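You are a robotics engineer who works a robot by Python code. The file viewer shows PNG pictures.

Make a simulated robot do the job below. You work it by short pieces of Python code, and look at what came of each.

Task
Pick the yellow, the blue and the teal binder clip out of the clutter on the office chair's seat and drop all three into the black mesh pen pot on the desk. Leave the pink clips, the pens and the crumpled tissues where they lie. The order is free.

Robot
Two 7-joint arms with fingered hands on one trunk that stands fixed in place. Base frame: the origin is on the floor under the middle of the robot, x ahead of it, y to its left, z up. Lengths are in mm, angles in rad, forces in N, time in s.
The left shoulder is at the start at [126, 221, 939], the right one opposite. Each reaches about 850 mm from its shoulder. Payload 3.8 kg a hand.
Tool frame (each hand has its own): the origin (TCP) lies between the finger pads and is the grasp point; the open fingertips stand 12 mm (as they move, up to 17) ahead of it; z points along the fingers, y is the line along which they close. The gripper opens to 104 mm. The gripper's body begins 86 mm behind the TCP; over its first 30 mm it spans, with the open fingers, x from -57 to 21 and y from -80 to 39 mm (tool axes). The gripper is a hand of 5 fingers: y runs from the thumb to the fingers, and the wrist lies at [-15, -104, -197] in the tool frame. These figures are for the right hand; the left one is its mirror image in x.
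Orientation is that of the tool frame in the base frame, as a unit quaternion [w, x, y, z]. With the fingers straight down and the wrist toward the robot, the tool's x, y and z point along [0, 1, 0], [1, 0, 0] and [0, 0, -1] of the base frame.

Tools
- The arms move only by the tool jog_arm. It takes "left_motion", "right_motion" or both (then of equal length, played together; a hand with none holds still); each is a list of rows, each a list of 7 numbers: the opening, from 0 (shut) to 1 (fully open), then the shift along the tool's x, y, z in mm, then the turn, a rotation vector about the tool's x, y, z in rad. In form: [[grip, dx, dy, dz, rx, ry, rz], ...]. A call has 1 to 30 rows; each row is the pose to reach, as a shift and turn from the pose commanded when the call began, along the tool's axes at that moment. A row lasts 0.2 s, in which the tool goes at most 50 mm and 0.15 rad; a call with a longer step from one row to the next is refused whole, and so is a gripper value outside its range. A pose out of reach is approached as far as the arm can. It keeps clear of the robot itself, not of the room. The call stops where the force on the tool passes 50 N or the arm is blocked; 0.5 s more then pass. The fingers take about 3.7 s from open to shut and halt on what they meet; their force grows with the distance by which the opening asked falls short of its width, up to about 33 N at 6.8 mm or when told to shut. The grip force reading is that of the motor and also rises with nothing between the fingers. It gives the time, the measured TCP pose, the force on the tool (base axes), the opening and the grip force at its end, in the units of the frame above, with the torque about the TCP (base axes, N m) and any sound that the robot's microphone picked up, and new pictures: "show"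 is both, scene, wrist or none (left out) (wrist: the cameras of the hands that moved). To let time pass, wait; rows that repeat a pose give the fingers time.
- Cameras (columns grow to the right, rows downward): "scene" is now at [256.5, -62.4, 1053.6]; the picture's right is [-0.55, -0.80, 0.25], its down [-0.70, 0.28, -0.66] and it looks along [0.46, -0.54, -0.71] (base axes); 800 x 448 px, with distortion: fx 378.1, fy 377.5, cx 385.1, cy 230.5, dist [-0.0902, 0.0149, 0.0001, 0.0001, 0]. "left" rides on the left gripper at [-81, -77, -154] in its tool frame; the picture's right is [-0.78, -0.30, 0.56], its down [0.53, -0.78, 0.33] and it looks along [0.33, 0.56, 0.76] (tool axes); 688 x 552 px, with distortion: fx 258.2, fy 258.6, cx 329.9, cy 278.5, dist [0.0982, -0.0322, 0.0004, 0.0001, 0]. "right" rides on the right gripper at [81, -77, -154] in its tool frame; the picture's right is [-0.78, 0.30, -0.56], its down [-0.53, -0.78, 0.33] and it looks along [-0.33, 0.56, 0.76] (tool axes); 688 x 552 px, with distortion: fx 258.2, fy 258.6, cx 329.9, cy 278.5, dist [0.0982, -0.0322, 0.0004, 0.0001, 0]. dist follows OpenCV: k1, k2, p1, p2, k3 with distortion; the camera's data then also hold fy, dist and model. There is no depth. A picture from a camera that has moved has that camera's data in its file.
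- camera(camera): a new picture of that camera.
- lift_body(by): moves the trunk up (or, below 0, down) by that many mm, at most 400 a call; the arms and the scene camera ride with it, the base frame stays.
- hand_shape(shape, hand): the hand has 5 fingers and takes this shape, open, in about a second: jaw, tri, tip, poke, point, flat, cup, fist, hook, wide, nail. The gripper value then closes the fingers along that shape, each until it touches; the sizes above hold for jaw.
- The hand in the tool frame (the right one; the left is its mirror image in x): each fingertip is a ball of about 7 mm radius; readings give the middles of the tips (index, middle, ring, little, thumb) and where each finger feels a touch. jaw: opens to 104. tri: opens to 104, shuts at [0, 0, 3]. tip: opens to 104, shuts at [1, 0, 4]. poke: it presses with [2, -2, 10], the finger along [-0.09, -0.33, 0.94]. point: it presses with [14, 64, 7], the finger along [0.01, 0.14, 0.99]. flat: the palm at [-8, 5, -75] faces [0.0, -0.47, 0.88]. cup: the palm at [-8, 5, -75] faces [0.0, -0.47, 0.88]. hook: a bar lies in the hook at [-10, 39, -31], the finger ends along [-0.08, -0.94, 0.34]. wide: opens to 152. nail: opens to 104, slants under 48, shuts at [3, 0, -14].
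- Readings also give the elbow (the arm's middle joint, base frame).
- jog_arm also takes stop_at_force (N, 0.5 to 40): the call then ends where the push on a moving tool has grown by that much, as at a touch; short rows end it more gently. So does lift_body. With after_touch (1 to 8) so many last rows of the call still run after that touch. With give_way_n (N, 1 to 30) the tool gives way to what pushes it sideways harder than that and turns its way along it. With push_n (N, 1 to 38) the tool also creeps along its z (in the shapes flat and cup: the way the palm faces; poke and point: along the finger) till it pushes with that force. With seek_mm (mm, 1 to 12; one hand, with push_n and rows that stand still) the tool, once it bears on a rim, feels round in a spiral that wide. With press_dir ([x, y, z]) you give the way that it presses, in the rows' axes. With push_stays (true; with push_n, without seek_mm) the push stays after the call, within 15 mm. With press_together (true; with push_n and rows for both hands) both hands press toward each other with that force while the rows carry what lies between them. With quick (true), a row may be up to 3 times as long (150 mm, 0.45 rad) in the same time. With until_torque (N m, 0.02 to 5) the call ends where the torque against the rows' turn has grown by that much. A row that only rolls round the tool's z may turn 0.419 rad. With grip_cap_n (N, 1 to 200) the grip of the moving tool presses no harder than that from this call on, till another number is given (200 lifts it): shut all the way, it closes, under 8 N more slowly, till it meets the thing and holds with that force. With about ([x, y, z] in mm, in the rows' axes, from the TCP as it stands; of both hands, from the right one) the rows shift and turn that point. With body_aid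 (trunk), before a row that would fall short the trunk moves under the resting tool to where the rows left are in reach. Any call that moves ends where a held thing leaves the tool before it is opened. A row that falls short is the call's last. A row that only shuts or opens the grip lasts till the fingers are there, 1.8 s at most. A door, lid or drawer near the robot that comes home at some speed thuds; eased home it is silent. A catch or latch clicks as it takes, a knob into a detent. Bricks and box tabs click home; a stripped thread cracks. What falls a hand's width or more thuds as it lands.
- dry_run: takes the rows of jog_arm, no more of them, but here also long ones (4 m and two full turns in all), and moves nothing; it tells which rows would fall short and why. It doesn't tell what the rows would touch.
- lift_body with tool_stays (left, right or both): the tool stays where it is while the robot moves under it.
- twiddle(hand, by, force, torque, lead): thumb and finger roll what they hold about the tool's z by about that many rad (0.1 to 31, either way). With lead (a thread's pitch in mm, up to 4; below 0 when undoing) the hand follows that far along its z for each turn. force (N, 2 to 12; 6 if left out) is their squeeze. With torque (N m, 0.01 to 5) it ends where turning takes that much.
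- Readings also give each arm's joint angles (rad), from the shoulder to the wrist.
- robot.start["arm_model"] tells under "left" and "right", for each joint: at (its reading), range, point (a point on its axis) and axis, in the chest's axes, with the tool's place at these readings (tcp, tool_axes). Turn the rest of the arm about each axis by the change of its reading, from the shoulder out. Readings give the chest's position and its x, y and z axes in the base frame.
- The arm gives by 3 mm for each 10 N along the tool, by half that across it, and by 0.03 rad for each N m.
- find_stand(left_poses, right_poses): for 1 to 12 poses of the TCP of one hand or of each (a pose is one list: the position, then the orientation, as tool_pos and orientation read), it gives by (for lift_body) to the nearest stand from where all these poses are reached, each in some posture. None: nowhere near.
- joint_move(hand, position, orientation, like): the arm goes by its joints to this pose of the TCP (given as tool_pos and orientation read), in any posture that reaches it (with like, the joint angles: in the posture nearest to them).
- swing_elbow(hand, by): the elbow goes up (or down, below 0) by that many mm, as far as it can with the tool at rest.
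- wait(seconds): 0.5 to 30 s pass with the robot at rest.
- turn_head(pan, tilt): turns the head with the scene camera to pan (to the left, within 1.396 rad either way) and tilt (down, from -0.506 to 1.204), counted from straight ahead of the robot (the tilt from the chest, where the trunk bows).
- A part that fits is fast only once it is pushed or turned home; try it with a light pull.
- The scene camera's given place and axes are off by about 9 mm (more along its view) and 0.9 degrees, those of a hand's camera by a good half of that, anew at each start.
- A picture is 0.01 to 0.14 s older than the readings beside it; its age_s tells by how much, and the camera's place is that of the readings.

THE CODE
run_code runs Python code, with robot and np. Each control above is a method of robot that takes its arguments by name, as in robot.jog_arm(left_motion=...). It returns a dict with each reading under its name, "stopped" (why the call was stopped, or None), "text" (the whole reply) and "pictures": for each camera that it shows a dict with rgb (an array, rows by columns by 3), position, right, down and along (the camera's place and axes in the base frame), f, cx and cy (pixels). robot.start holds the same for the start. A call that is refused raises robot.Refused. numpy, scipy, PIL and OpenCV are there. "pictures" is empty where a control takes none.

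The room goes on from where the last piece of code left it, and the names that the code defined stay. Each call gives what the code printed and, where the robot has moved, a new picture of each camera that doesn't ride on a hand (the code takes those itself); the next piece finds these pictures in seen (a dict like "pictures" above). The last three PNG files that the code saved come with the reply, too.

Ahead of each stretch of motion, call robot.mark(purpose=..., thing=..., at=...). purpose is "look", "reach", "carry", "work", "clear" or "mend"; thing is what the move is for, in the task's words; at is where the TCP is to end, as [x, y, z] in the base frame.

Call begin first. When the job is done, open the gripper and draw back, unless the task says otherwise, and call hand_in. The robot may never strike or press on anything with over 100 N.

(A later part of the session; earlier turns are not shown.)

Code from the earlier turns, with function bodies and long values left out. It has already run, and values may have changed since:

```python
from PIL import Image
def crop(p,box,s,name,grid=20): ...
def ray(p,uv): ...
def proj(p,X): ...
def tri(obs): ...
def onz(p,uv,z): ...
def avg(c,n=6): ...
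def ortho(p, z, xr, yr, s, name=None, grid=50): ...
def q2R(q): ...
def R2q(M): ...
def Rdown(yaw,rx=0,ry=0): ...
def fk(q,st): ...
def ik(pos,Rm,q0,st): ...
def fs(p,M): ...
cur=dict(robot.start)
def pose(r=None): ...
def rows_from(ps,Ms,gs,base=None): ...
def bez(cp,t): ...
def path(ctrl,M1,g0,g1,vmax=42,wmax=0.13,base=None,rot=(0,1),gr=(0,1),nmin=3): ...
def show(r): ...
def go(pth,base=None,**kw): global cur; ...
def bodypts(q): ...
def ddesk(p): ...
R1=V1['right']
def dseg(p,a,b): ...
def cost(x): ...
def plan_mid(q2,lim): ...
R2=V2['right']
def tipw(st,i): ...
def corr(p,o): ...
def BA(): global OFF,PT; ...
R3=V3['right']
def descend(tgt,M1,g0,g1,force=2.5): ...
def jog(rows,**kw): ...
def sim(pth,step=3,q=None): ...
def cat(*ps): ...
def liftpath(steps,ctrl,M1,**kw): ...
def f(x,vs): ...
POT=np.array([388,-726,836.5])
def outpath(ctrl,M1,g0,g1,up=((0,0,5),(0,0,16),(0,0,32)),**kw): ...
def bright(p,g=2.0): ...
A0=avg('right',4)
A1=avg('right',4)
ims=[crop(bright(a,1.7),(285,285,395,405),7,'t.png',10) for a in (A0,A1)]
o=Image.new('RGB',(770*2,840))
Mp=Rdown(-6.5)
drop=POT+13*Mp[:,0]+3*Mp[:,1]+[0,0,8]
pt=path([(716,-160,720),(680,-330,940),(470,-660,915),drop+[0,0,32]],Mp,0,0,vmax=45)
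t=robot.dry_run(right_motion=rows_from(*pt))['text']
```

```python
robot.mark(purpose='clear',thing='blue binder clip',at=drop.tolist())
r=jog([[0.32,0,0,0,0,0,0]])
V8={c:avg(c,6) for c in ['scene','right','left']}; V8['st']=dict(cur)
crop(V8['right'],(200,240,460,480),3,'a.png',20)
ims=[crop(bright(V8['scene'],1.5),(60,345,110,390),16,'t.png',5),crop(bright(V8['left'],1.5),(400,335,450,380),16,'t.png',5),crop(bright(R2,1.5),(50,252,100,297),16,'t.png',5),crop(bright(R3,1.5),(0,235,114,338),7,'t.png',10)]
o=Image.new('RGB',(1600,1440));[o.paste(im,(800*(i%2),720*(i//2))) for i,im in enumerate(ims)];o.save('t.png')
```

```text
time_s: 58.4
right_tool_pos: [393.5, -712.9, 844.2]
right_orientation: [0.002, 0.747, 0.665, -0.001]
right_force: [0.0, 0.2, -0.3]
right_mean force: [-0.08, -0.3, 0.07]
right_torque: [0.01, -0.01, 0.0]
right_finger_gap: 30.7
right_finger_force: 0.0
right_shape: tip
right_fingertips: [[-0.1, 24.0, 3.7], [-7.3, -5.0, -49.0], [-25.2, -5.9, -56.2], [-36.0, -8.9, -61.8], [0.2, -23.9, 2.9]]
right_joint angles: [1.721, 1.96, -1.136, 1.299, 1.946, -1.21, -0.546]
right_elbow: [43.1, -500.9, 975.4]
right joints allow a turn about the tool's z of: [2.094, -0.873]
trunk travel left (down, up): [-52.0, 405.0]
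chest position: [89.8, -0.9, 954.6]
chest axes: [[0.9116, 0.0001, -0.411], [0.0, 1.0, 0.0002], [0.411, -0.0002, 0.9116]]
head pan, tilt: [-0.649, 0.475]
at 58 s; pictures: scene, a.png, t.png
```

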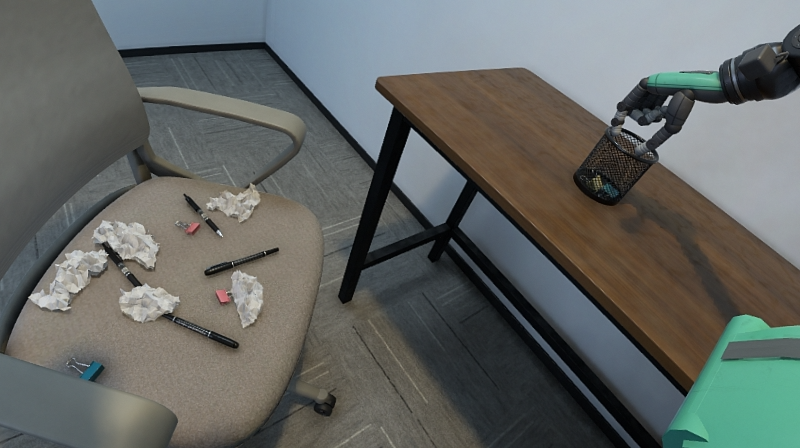

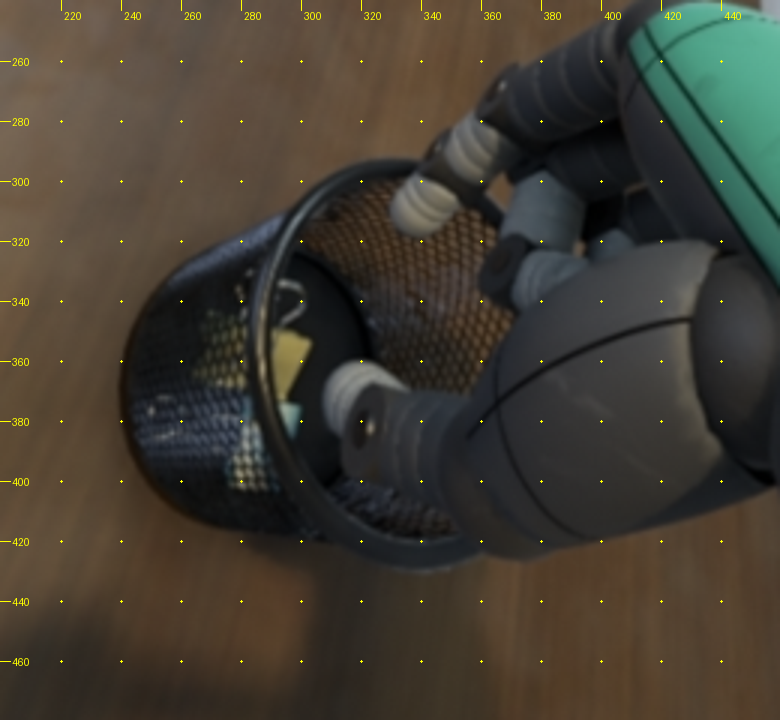

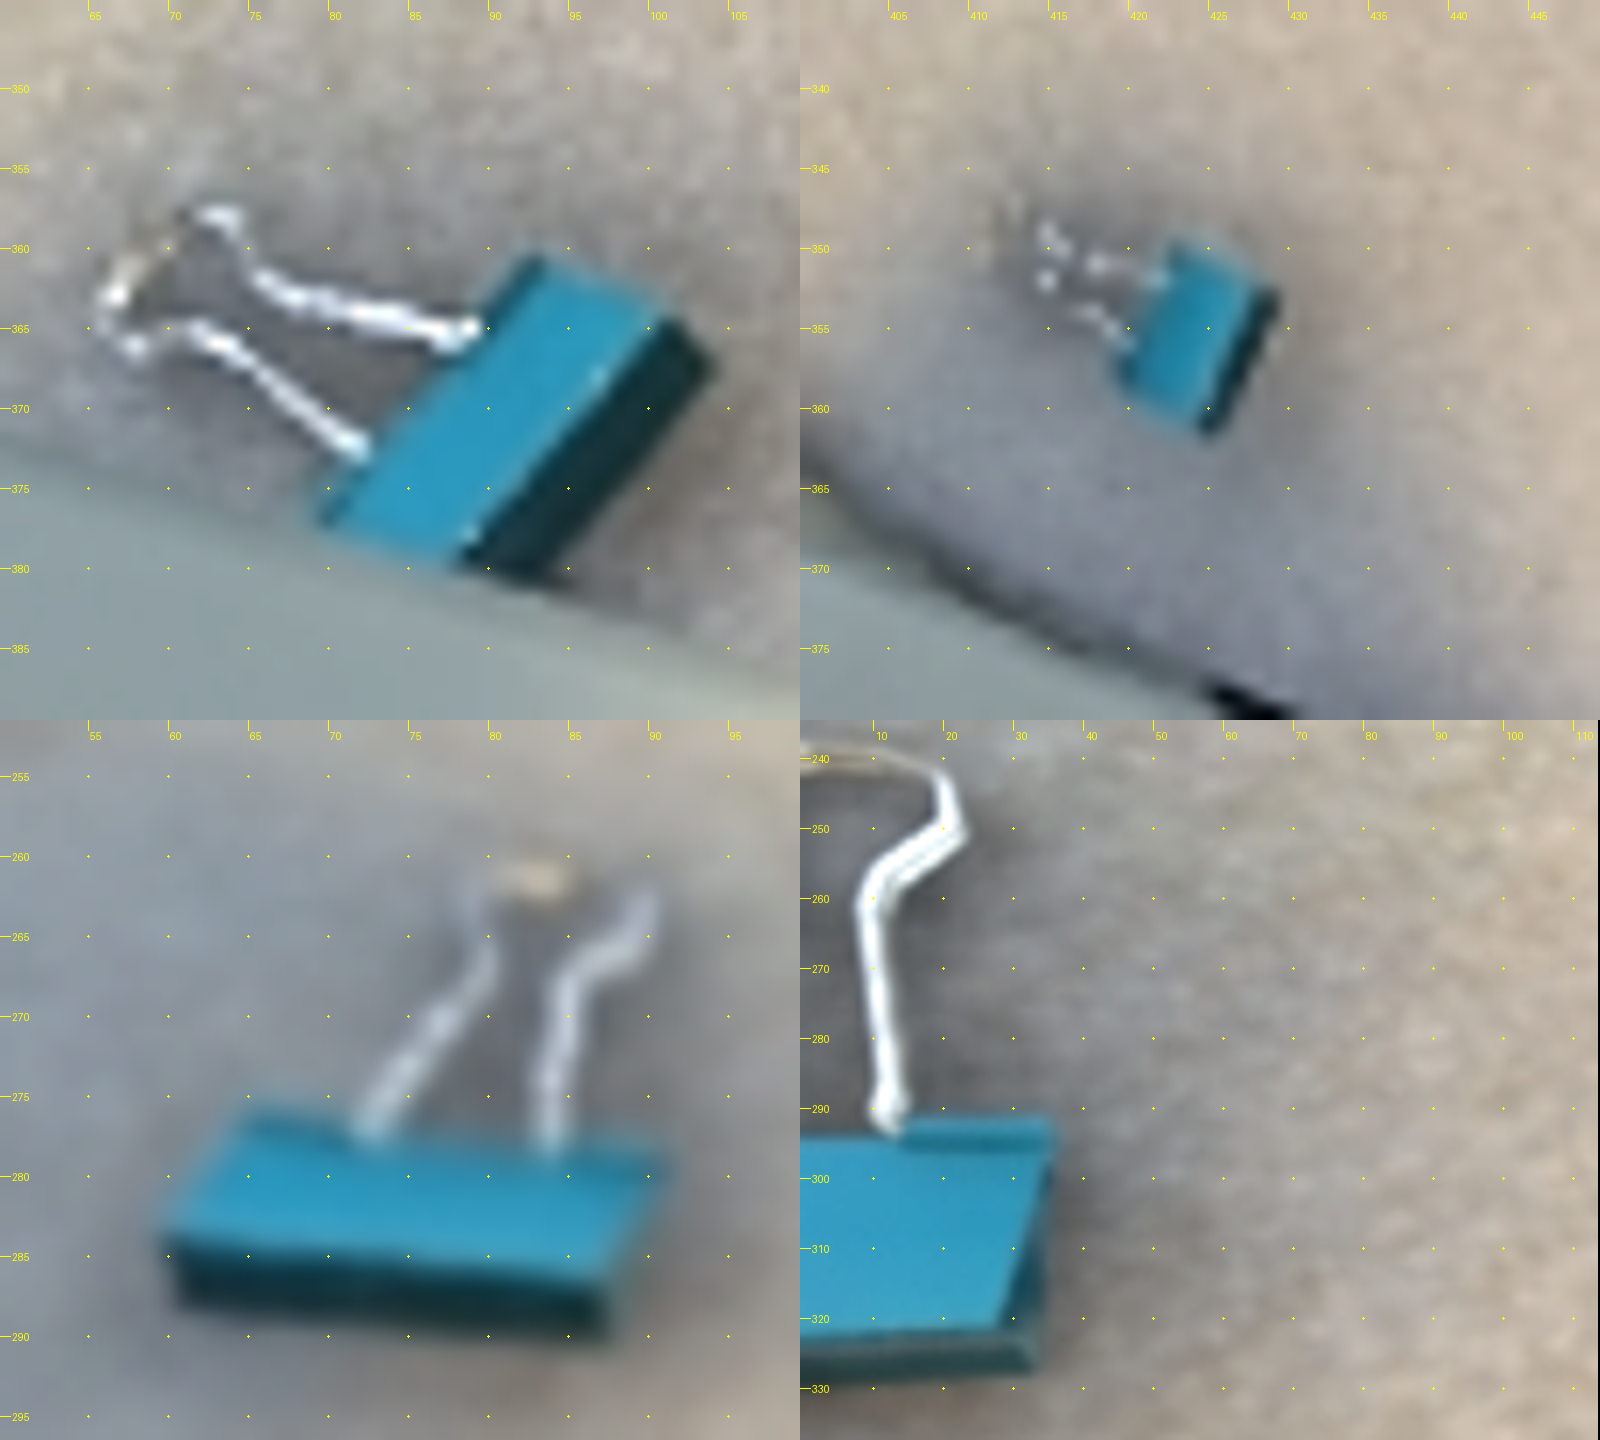

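```python
S8,L8=corr(V8['scene'],OFF['scene']),corr(V8['left'],OFF['left']);R1c,R2c,R3c=[corr(p,OFF['right']) for p in (R1,R2,R3)]
T={}
for k,ob in dict(topR=[(S8,(101,364)),(L8,(427.8,352.2)),(R2c,(87.5,286.5)),(R3c,(27.7,321.3)),(R1c,(62.5,349))],
 botR=[(S8,(104.3,367.5)),(L8,(429.5,353.2)),(R2c,(87.5,290.3)),(R3c,(33,327.7)),(R1c,(65,353))],
 lipR=[(S8,(93,360.2)),(L8,(423,349.3)),(R2c,(91.5,278.3)),(R3c,(35.7,291.5)),(R1c,(65.3,322.3))],
 topL=[(S8,(87.5,380.2)),(L8,(423.7,361.3)),(R2c,(59.7,283.5))],
 lipL=[(S8,(79,376.7)),(L8,(419,358.2)),(R2c,(64.5,275.7))]).items():
    T[k],e=tri(ob);print(k,T[k],e)
d=T['topL']-T['topR']+T['lipL']-T['lipR'];print(np.degrees(np.arctan2(d[1],d[0])),np.linalg.norm(d)/2)
# armrest inner edge: intersect rays of the left camera with the scene's edge
for z in (630,650,670):
    print(z,[onz(L8,u,z)[:2].tolist() for u in [(360,352),(380,361),(400,369),(420,378),(440,385),(460,392),(480,400),(488,408),(484,433),(400,396)]],[onz(S8,u,z)[:2].tolist() for u in [(0,353),(45,367),(90,380),(160,402),(177,420)]])
crop(bright(V8['left'],1.3),(330,320,510,450),6,'a.png',20)
for yaw,lean in [(123,0),(123,-5),(123,-8),(118,0),(118,-5)]:
    Mt=Rdown(yaw,0,lean)
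    pt=path([(393,-713,960),(470,-620,950),(620,-250,880),(610,-30,680),(570,40,560),(566,42,476)],Mt,0.32,0.45,vmax=48,rot=(0.1,0.85))
    print(yaw,lean,len(pt[0]),robot.dry_run(right_motion=rows_from(*pt)[-30:])['text'].split('\n')[0])
```

```text
topR [575.   28.9 472.4] [0.6, 1.2, 0.5, 0.3, 0.9]
botR [573.5  28.2 462.4] [0.1, 1.4, 0.5, 0.4, 0.8]
lipR [588.7  38.7 467.4] [0.2, 0.8, 0.2, 0.2, 0.7]
topL [557.5  50.  475.9] [1.3, 1.7, 0.4]
lipL [570.5  59.5 470.8] [0.9, 0.9, 0.1]
130.43194800657253 27.738556198908423
630 [[611.9, 157.5], [569.2, 115.8], [533.3, 77.7], [499.6, 44.6], [472.8, 12.9], [448.6, -15.8], [425.1, -40.9], [409.5, -45.7], [376.9, -16.2], [483.2, 104.4]] [[543.6, 85.3], [509.7, 49.7], [477.1, 14.5], [424.7, -38.5], [400.2, -47.3]]
650 [[605.3, 149.0], [563.9, 108.6], [529.2, 71.7], [496.6, 39.7], [470.6, 9.0], [447.1, -18.8], [424.4, -43.1], [409.3, -47.8], [377.8, -19.2], [480.7, 97.6]] [[530.1, 77.9], [497.8, 43.9], [466.7, 10.4], [416.9, -40.0], [393.5, -48.4]]
670 [[598.7, 140.5], [558.7, 101.4], [525.1, 65.7], [493.5, 34.8], [468.4, 5.1], [445.7, -21.8], [423.7, -45.4], [409.1, -49.9], [378.6, -22.2], [478.2, 90.8]] [[516.7, 70.5], [485.9, 38.2], [456.4, 6.3], [409.0, -41.6], [386.8, -49.6]]
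123 0 31 every row is in reach
123 -5 31 every row is in reach
123 -8 31 every row is in reach
118 0 30 every row is in reach
118 -5 30 every row is in reach
at 58 s; pictures: scene, a.png
```

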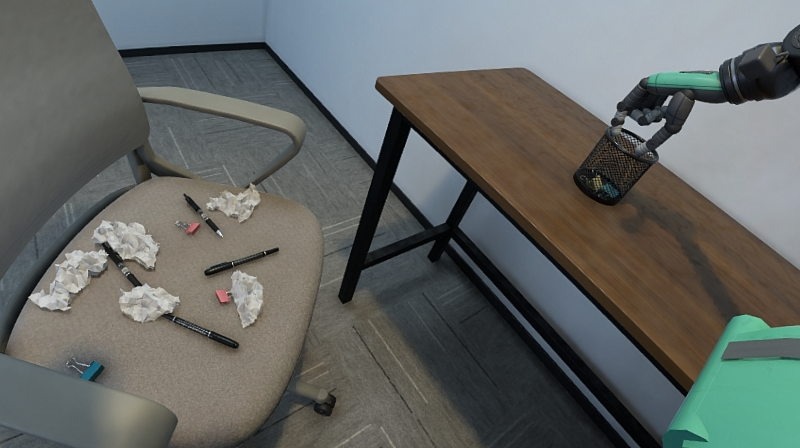

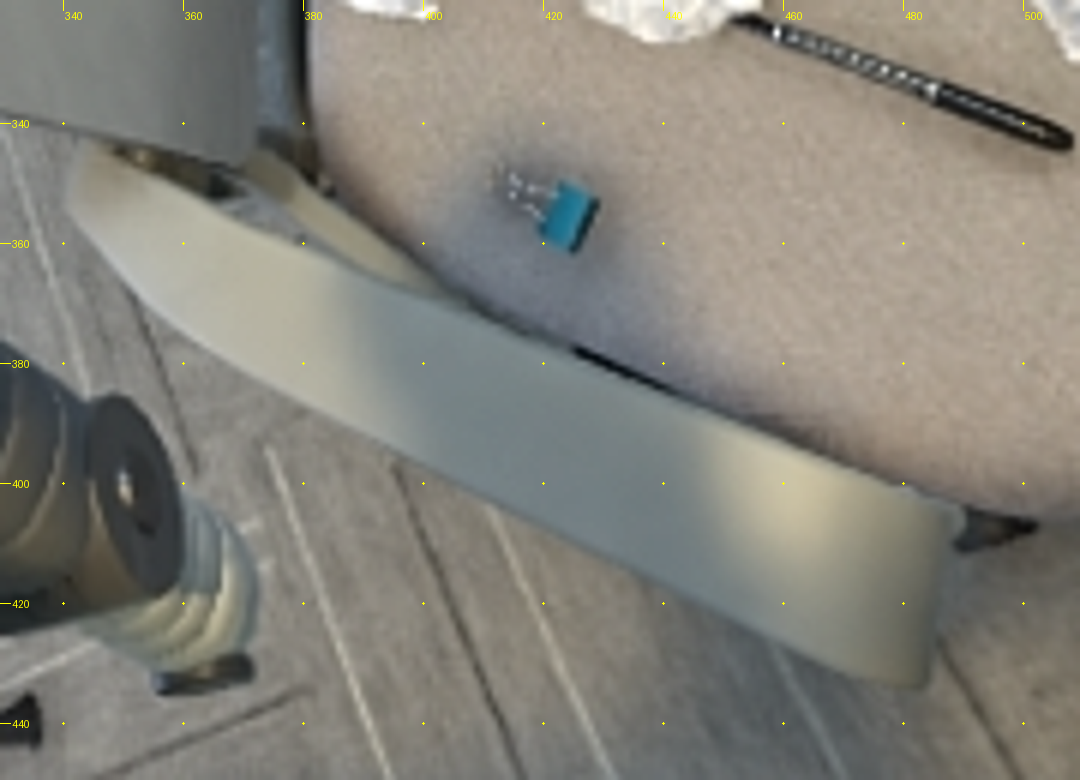

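```python
tl=np.mean([onz(S8,(87.5,380.2),472.4),onz(L8,(423.7,361.3),472.4),onz(R2c,(59.7,283.5),472.4)],0)
e1=onz(R1c,(0,357.3),472.4)-onz(R1c,(62.5,349),472.4);e2=onz(R1c,(0,328),467.4)-onz(R1c,(65.3,322.3),467.4)
print(tl,np.linalg.norm(tl-T['topR']),[np.degrees(np.arctan2(e[1],e[0])).round(1) for e in (tl-T['topR'],e1,e2)])
a0=np.array([405,-62.]);au=np.array([0.686,0.727]);an=np.array([0.727,-0.686])
def darm(p):
    s=(p[:2]-a0)@au;n=(p[:2]-a0)@an
    return np.linalg.norm([max(0,-s,s-340),max(0,n,-n-60),max(0,p[2]-655,615-p[2])])
HP=[((0,30,3),8),((0,45,-25),10),((0,45,-50),10),((10,35,-86),8),((-50,35,-86),8),((-15,-40,-112),42),((-15,-75,-158),38),((-15,-104,-197),50),((85,-85,-165),35)]
def clear(pth,q=None):
    q=np.array(cur['right_joint angles']) if q is None else q;out=[]
    for p,M in zip(pth[0],pth[1]):
        q,e=ik(p,M,q,cur);J=fk(q,cur)[2]
        out.append((round(p[2]),round(min(darm(p+M@np.array(h))-r for h,r in HP)),round(min(darm(J[3]+(J[5]-J[3])*t)-(65 if t==0 else 35) for t in np.linspace(0,1,8)))))
    print(out)
Mt=Rdown(126)
pt=path([(393,-713,960),(480,-620,950),(640,-280,880),(660,-60,660),(625,-10,580),(573,37,505)],Mt,0.32,0.44,vmax=46,rot=(0.1,0.85),gr=(0.15,0.5))
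print(len(pt[0]));qq=sim(pt,3);clear(pt);print(robot.dry_run(right_motion=rows_from(*pt))['text'])
sim(([np.array([568,43,476.])],[Mt]),q=qq)
```

```text
[558.63333333  51.13333333 472.4       ] 27.607768632920866 [np.float64(126.4), np.float64(126.0), np.float64(125.9)]
32
0 [ 394. -713.  847.] [ 1.72  1.96 -1.13  1.3   1.94 -1.21 -0.54] 0.0 [[46.0, -502.0, 974.0], [288.0, -715.0, 1044.0]] desk el/fore/tcp 240 274 112
3 [ 399. -705.  884.] [ 1.7   1.92 -0.98  1.28  1.88 -1.32 -0.5 ] 0.0 [[57.0, -505.0, 977.0], [294.0, -708.0, 1081.0]] desk el/fore/tcp 242 294 149
6 [ 440. -642.  915.] [ 1.69  1.84 -0.84  1.38  1.85 -1.42 -0.43] 0.0 [[78.0, -509.0, 974.0], [336.0, -661.0, 1113.0]] desk el/fore/tcp 240 308 180
9 [ 495. -536.  901.] [ 1.69  1.72 -0.84  1.55  1.91 -1.42 -0.48] 0.0 [[112.0, -514.0, 964.0], [403.0, -587.0, 1099.0]] desk el/fore/tcp 229 296 166
12 [ 541. -428.  865.] [ 1.66  1.52 -0.87  1.63  1.95 -1.41 -0.61] 0.0 [[168.0, -512.0, 944.0], [476.0, -510.0, 1063.0]] desk el/fore/tcp 209 268 161
15 [ 579. -321.  816.] [ 1.64  1.24 -0.92  1.61  1.93 -1.43 -0.79] 0.0 [[242.0, -490.0, 915.0], [549.0, -422.0, 1013.0]] desk el/fore/tcp 182 238 216
18 [ 607. -218.  755.] [ 1.63  0.92 -1.02  1.46  1.88 -1.48 -1.03] 0.0 [[317.0, -438.0, 883.0], [617.0, -323.0, 952.0]] desk el/fore/tcp 170 231 305
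21 [ 622. -119.  683.] [ 1.63  0.56 -1.12  1.19  1.83 -1.54 -1.35] 0.0 [[374.0, -356.0, 857.0], [670.0, -213.0, 880.0]] desk el/fore/tcp 207 273 403
24 [616. -32. 600.] [ 1.59  0.24 -1.22  0.86  1.76 -1.52 -1.62] 0.0 [[397.0, -265.0, 834.0], [686.0, -112.0, 797.0]] desk el/fore/tcp 275 343 490
27 [592.  17. 536.] [ 1.51  0.09 -1.27  0.73  1.72 -1.42 -1.7 ] 0.0 [[390.0, -221.0, 811.0], [666.0, -58.0, 733.0]] desk el/fore/tcp 310 384 539
30 [574.  36. 507.] [ 1.46  0.06 -1.29  0.73  1.7  -1.36 -1.69] 0.0 [[383.0, -212.0, 797.0], [648.0, -40.0, 704.0]] desk el/fore/tcp 316 396 558
31 [573.  37. 505.] [ 1.46  0.06 -1.29  0.73  1.7  -1.36 -1.69] 0.0 [[382.0, -212.0, 796.0], [647.0, -39.0, 702.0]] desk el/fore/tcp 316 397 559
[(847, 631, 586), (854, 635, 586), (867, 640, 585), (884, 645, 583), (900, 645, 581), (911, 637, 578), (915, 622, 574), (915, 598, 570), (910, 563, 564), (901, 528, 556), (891, 493, 546), (879, 458, 534), (865, 424, 520), (850, 391, 503), (834, 359, 483), (816, 329, 462), (797, 300, 437), (776, 273, 411), (755, 245, 383), (732, 216, 354), (708, 185, 324), (683, 155, 293), (656, 127, 262), (627, 102, 232), (600, 80, 206), (575, 60, 184), (553, 44, 164), (536, 37, 148), (522, 26, 136), (513, 22, 127), (507, 22, 122), (505, 22, 120)]
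Traceback (most recent call last):
  File "code41", line 18, in <module>
    print(len(pt[0]));qq=sim(pt,3);clear(pt);print(robot.dry_run(right_motion=rows_from(*pt))['text'])
                                                   ~~~~~~~~~~~~~^^^^^^^^^^^^^^^^^^^^^^^^^^^^^
Refused: the rows must be a list of 1 to 30 entries
at 58 s; pictures: none, as the robot has not moved
```

```python
pt=path([(393,-713,960),(480,-620,950),(640,-280,880),(660,-70,660),(630,-20,570),(574,36,503)],Mt,0.32,0.41,vmax=47,wmax=0.145,rot=(0.1,0.88),gr=(0.15,0.5))
print(len(pt[0]));clear(pt);t=robot.dry_run(right_motion=rows_from(*pt))['text'];print(t)
if t.startswith('every'):
    robot.mark(purpose='reach',thing='teal binder clip',at=[569,41,476])
    r=go(pt)
    V9={c:avg(c,4) for c in ['scene','right','left']}; V9['st']=dict(cur)
    crop(V9['right'],(0,0,688,552),2,'a.png',50)
    crop(bright(V9['right'],1.6),(260,270,390,420),8,'b.png',10)
    crop(V9['left'],(320,220,600,460),4,'c.png',20)
```

```text
28
[(848, 631, 586), (858, 636, 586), (874, 642, 584), (893, 646, 582), (908, 640, 579), (915, 623, 575), (915, 599, 570), (908, 559, 564), (898, 519, 555), (886, 480, 543), (871, 441, 529), (853, 403, 511), (835, 366, 490), (814, 331, 466), (792, 299, 436), (768, 268, 404), (742, 237, 371), (714, 202, 339), (685, 168, 305), (654, 135, 270), (622, 107, 236), (590, 82, 204), (562, 60, 178), (540, 46, 156), (523, 34, 140), (512, 26, 128), (505, 24, 122), (503, 24, 119)]
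every row is in reach
right fingertips at the last pose, as now bent (base frame): [[557.0, 58.0, 502.0], [580.0, 40.0, 554.0], [595.0, 48.0, 562.0], [606.0, 52.0, 568.0], [586.0, 19.0, 503.0]]
time_s: 64.5
right_tool_pos: [569.2, 38.5, 506.4]
right_orientation: [0.003, -0.311, 0.95, 0.001]
right_force: [-0.4, 0.3, -0.4]
right_torque: [0.0, 0.01, -0.03]
right_finger_gap: 39.5
right_finger_force: 0.1
right_shape: tip
right_fingertips: [[-0.5, 28.1, 3.9], [-7.3, -5.0, -49.0], [-25.7, -7.3, -55.5], [-37.1, -7.7, -61.9], [0.3, -28.7, 3.3]]
right_joint angles: [1.449, 0.079, -1.276, 0.773, 1.682, -1.358, -1.679]
right_elbow: [378.8, -215.3, 794.5]
right joints allow a turn about the tool's z of: [3.84, -0.175]
trunk travel left (down, up): [-52.0, 405.0]
chest position: [90.4, -0.1, 954.5]
chest axes: [[0.9107, 0.0, -0.413], [0.0, 1.0, 0.0], [0.413, 0.0, 0.9107]]
head pan, tilt: [-0.649, 0.475]
at 65 s; pictures: scene, a.png, b.png, c.png
```

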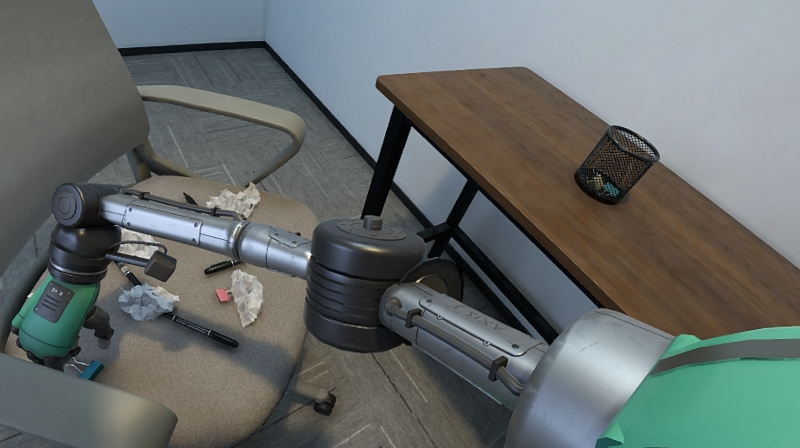

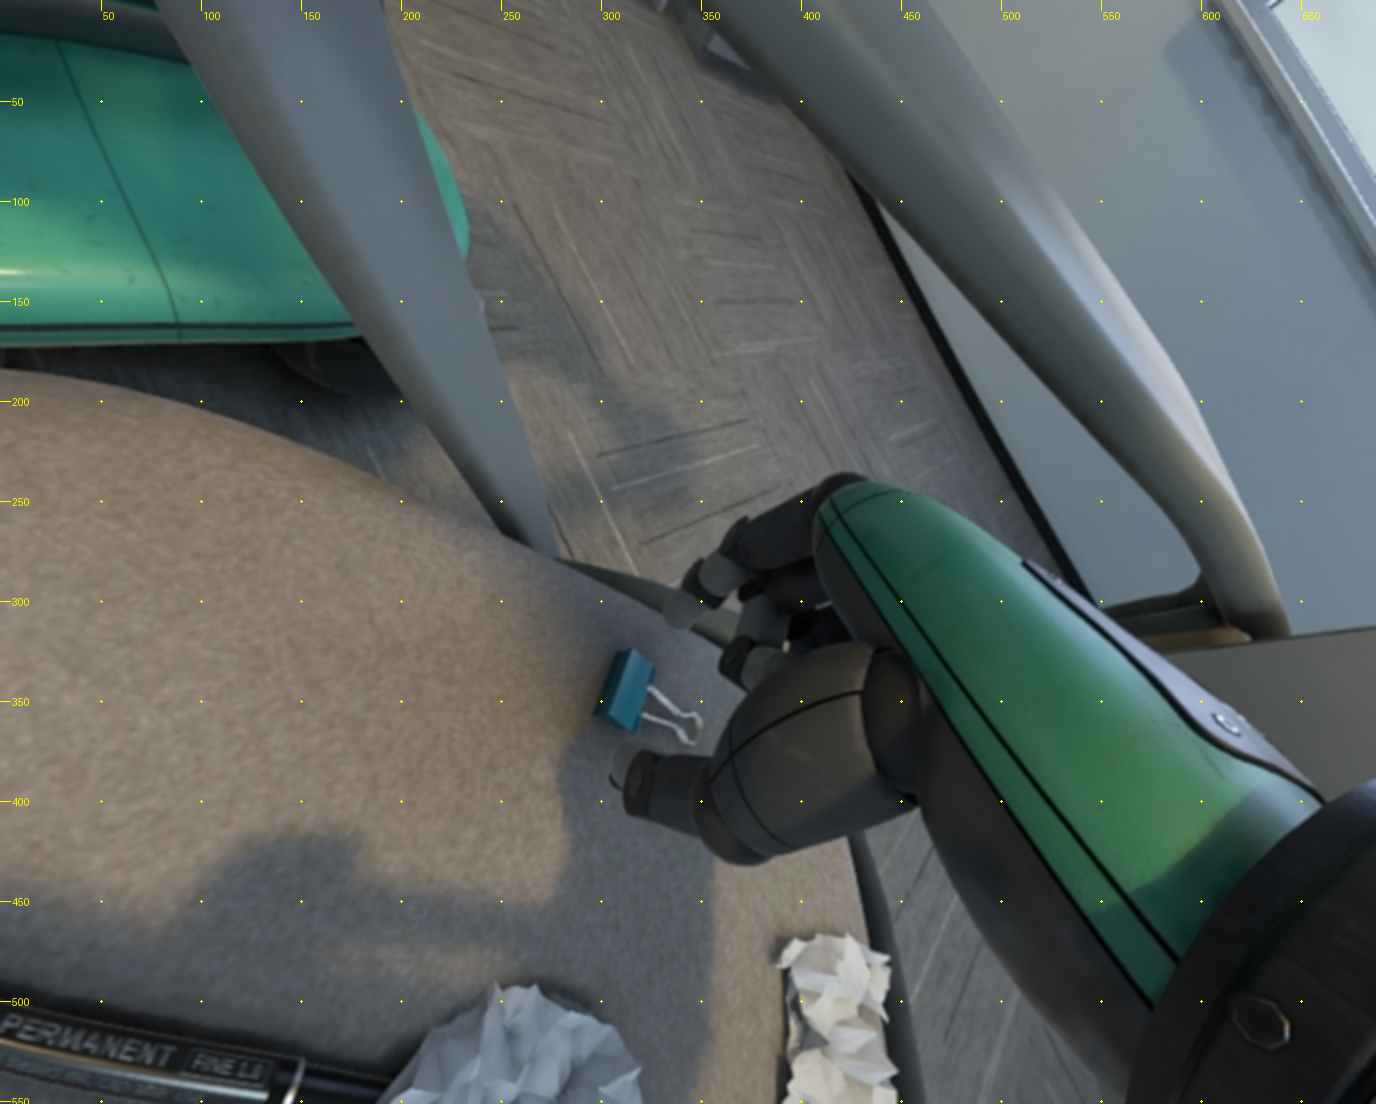

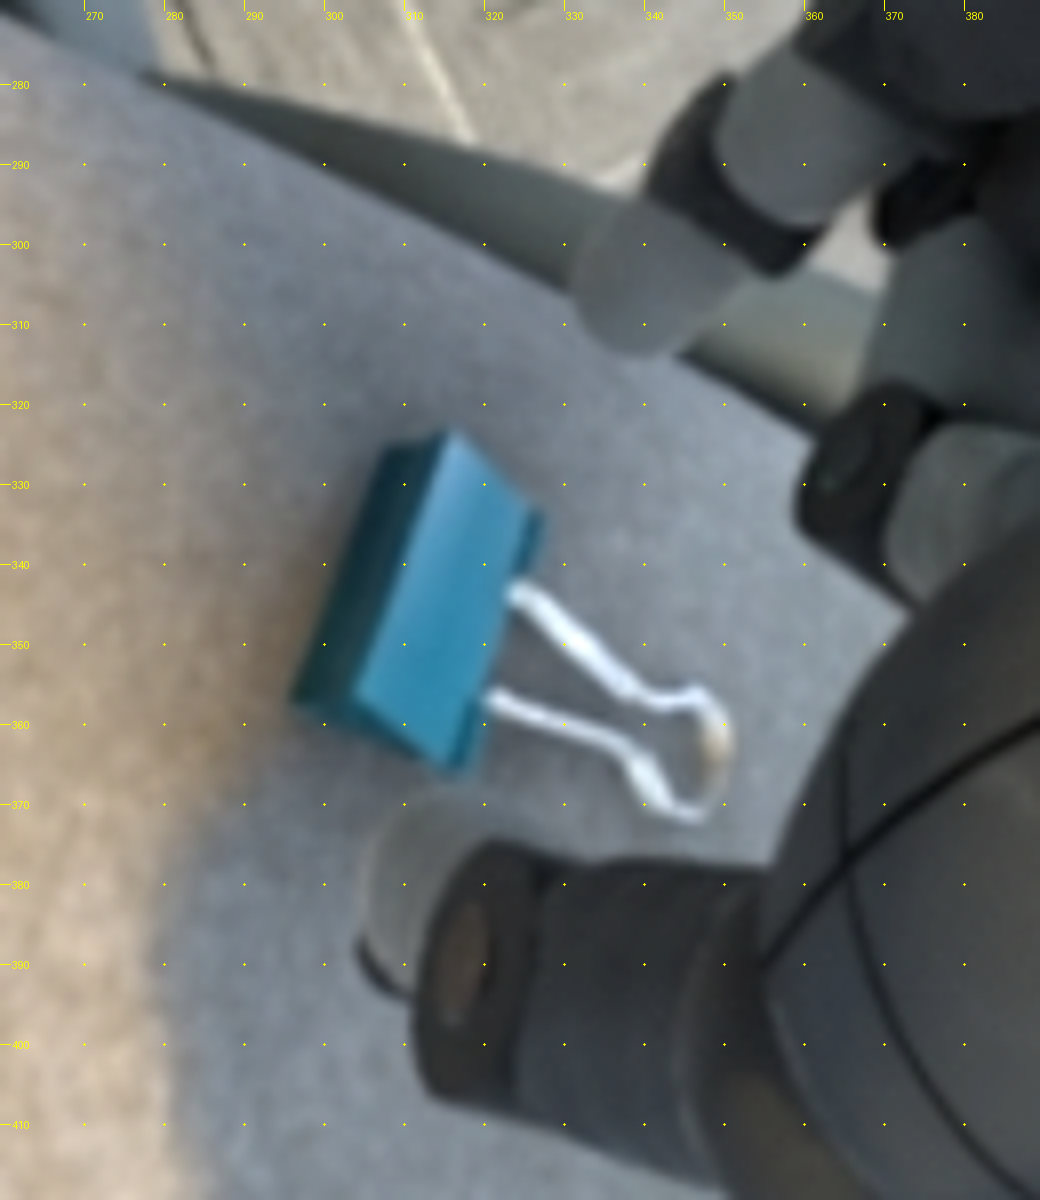

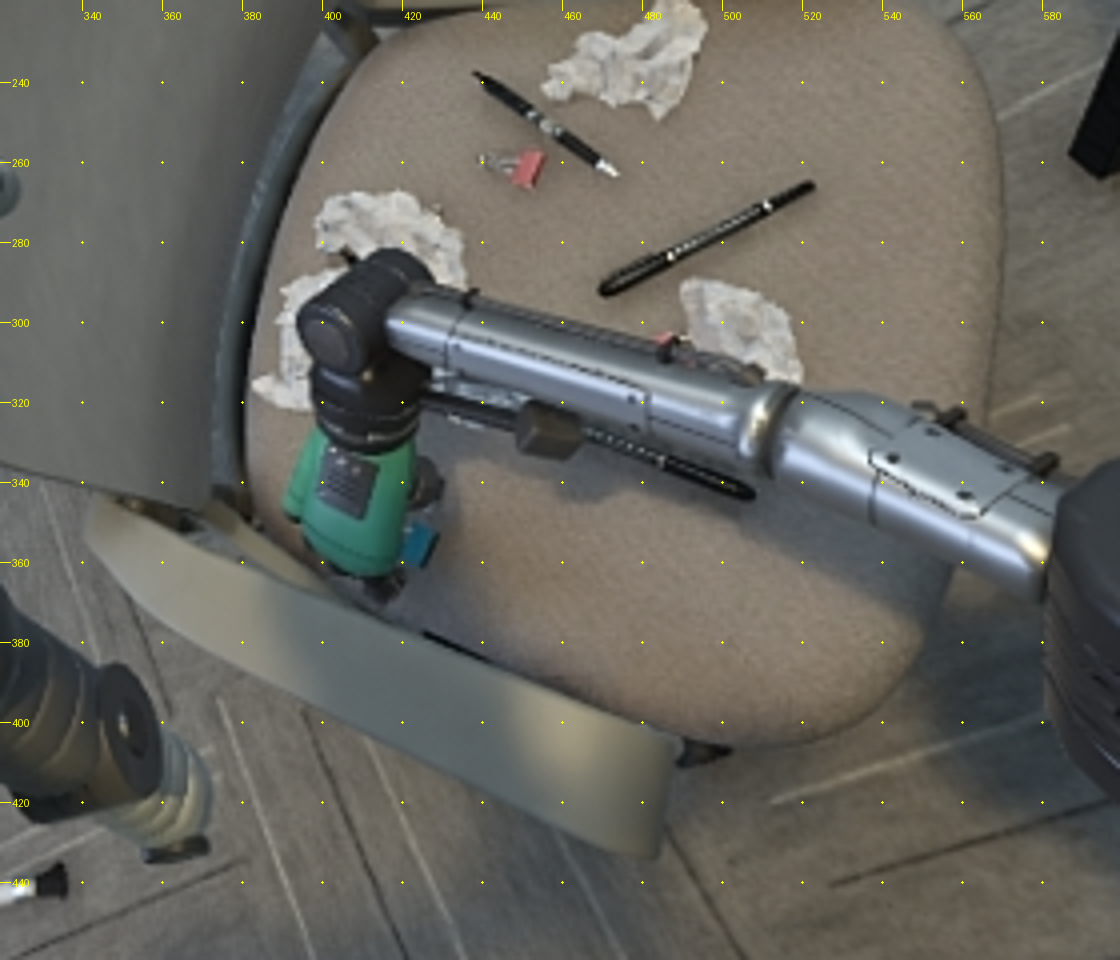

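```python
Ac=corr(V9['right'],OFF['right'])
t1,t2,l1,l2=onz(Ac,(303.5,356.3),472.6),onz(Ac,(315.7,323),472.6),onz(Ac,(317.5,366.5),467.4),onz(Ac,(327.7,333),467.4)
print(t1,t2,l1,l2,onz(Ac,(295.5,357.3),462.4))
d=t2-t1+l2-l1;yaw=np.degrees(np.arctan2(d[1],d[0]));Mt=Rdown(yaw)
c=(t1+t2)/2-2.2*Mt[:,0]+1.2*Mt[:,1];print(yaw,c)
if abs(yaw-126)<4 and np.linalg.norm(c[:2]-[569,41])<7:
    robot.mark(purpose='reach',thing='teal binder clip',at=[float(c[0]),float(c[1]),476])
    r=descend([c[0],c[1],473.5],Mt,0.41,0.41)
    A=avg('right',4);Ac=corr(A,OFF['right']);print(tipw(cur,0),tipw(cur,4),proj(Ac,[t1,t2,l1,l2]))
    crop(bright(A,1.6),(285,285,395,405),8,'t.png',10)
    ortho(bright(Ac,1.6),472.6,(510,630),(-20,100),9,'b.png',10)
```

```text
[577.9  31.2 472.6] [561.   53.9 472.6] [591.5  41.2 467.4] [573.8  63.9 467.4] [577.   30.1 462.4]
127.31155223009715 [570.47239429  44.83794884 472.6       ]
time_s: 67.0
right_tool_pos: [571.6, 43.8, 478.1]
right_orientation: [-0.001, -0.319, 0.948, -0.001]
right_force: [-0.1, -0.2, -0.5]
right_torque: [0.04, 0.01, -0.03]
right_finger_gap: 40.3
right_finger_force: 0.1
right_shape: tip
right_fingertips: [[-0.5, 28.1, 3.9], [-7.3, -5.0, -49.0], [-25.7, -7.3, -55.5], [-37.1, -7.7, -61.9], [0.3, -28.7, 3.3]]
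right_joint angles: [1.475, -0.059, -1.377, 0.497, 1.787, -1.333, -1.833]
right_elbow: [379.6, -176.0, 800.4]
right joints allow a turn about the tool's z of: [3.665, 0.0]
trunk travel left (down, up): [-51.0, 405.0]
chest position: [90.3, -0.1, 954.7]
chest axes: [[0.9109, 0.0, -0.4126], [0.0, 1.0, 0.0], [0.4126, 0.0, 0.9109]]
head pan, tilt: [-0.649, 0.475]
stopped in row 10 (right hand): the force on the tool changed by as much as was asked; the commanded pose now lies on the row's line, as far along as the tool got
[555.00570424  66.47603699 474.16341588] [588.7072828   20.74869206 474.83686079] [[314.52630717 352.75708362]
 [327.89562572 315.58307532]
 [330.02009718 364.99022537]
 [340.95480823 327.46348358]]
at 67 s; pictures: scene, t.png, b.png
```

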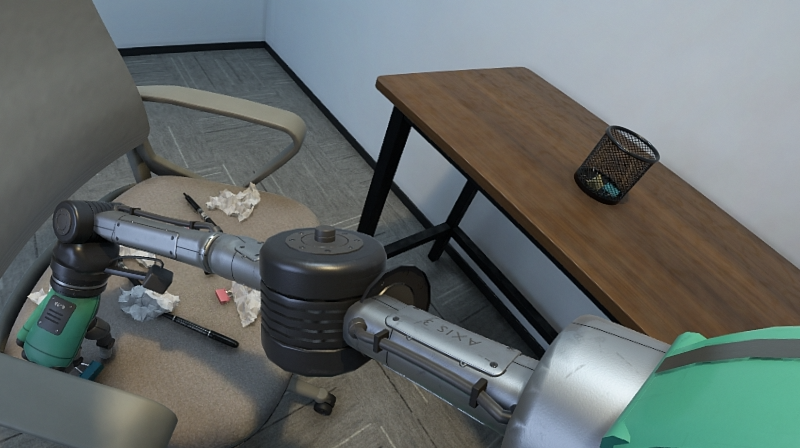

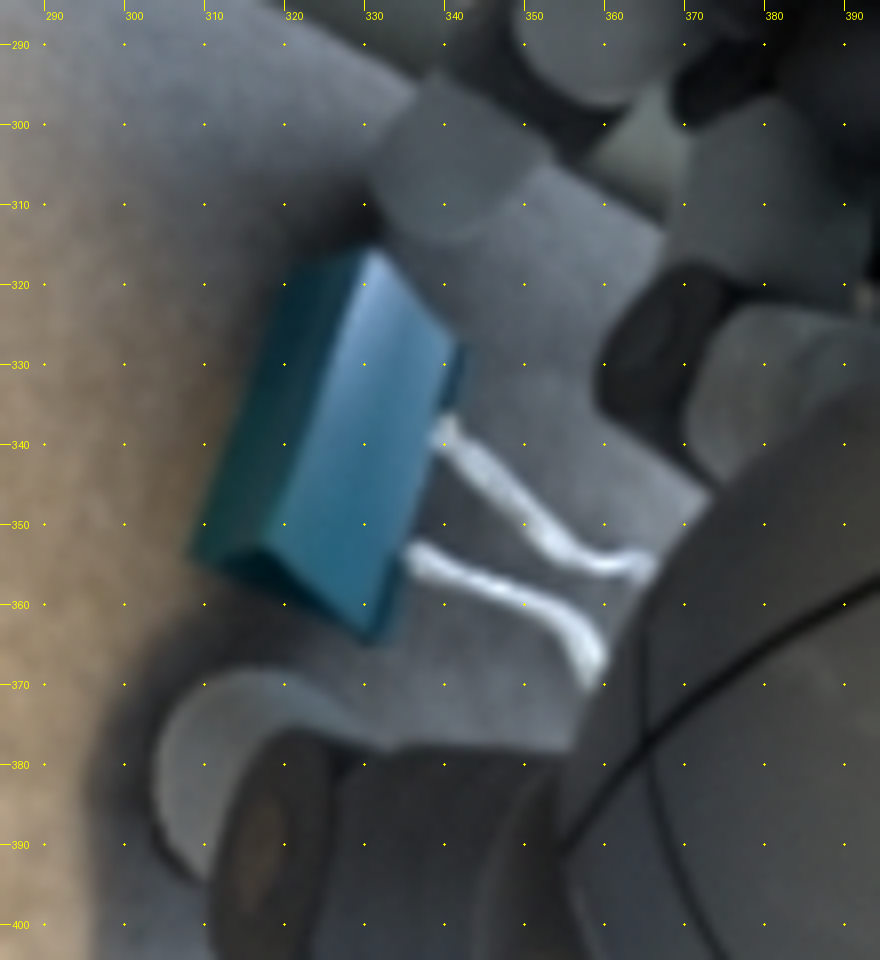

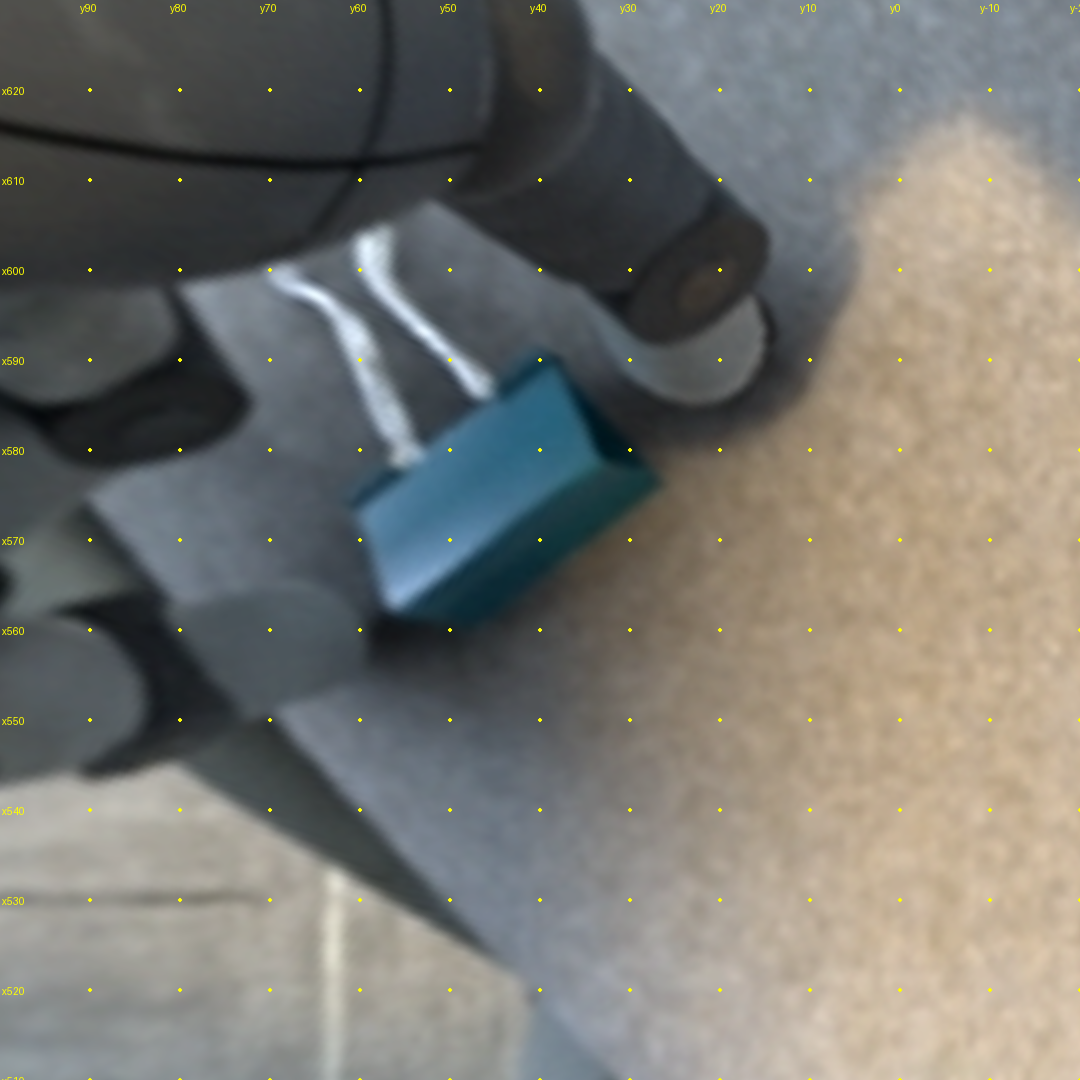

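```python
r=jog([[0.41,0.8,0,0.8,0,0,0],[0.41,0.8,0,1.4,0,0,0],[0.41,0.8,0,1.6,0,0,0],[0,0.8,0,1.6,0,0,0],[0,0.8,0,1.6,0,0,0]],grip_cap_n=7,push_n=3.5)
A0=avg('right',4)
crop(bright(A0,1.6),(285,285,395,405),8,'t.png',10)
```

```text
time_s: 69.5
right_tool_pos: [570.3, 46.1, 477.2]
right_orientation: [-0.002, -0.32, 0.948, 0.003]
right_force: [-1.5, 2.0, 2.3]
right_mean force: [-1.6, 2.33, 3.09]
right_torque: [0.09, 0.06, 0.01]
right_finger_gap: 18.4
right_finger_force: 7.0
right_shape: tip
right_fingertips: [[0.6, 14.7, 5.1], [-7.8, -3.7, -54.8], [-24.8, -5.9, -61.9], [-36.0, -7.2, -67.6], [0.2, -21.8, 2.9]]
right_touch: [[0.6, 13.7, 6.8], -, -, -, [0.0, -16.6, 2.9]]
right_joint angles: [1.473, -0.059, -1.372, 0.497, 1.787, -1.333, -1.834]
right_elbow: [379.6, -176.0, 800.4]
right joints allow a turn about the tool's z of: [3.665, 0.0]
trunk travel left (down, up): [-51.0, 405.0]
chest position: [89.9, 0.0, 954.8]
chest axes: [[0.9111, 0.0, -0.4122], [0.0, 1.0, -0.0001], [0.4122, 0.0001, 0.9111]]
head pan, tilt: [-0.649, 0.475]
at 70 s; pictures: scene, t.png
```

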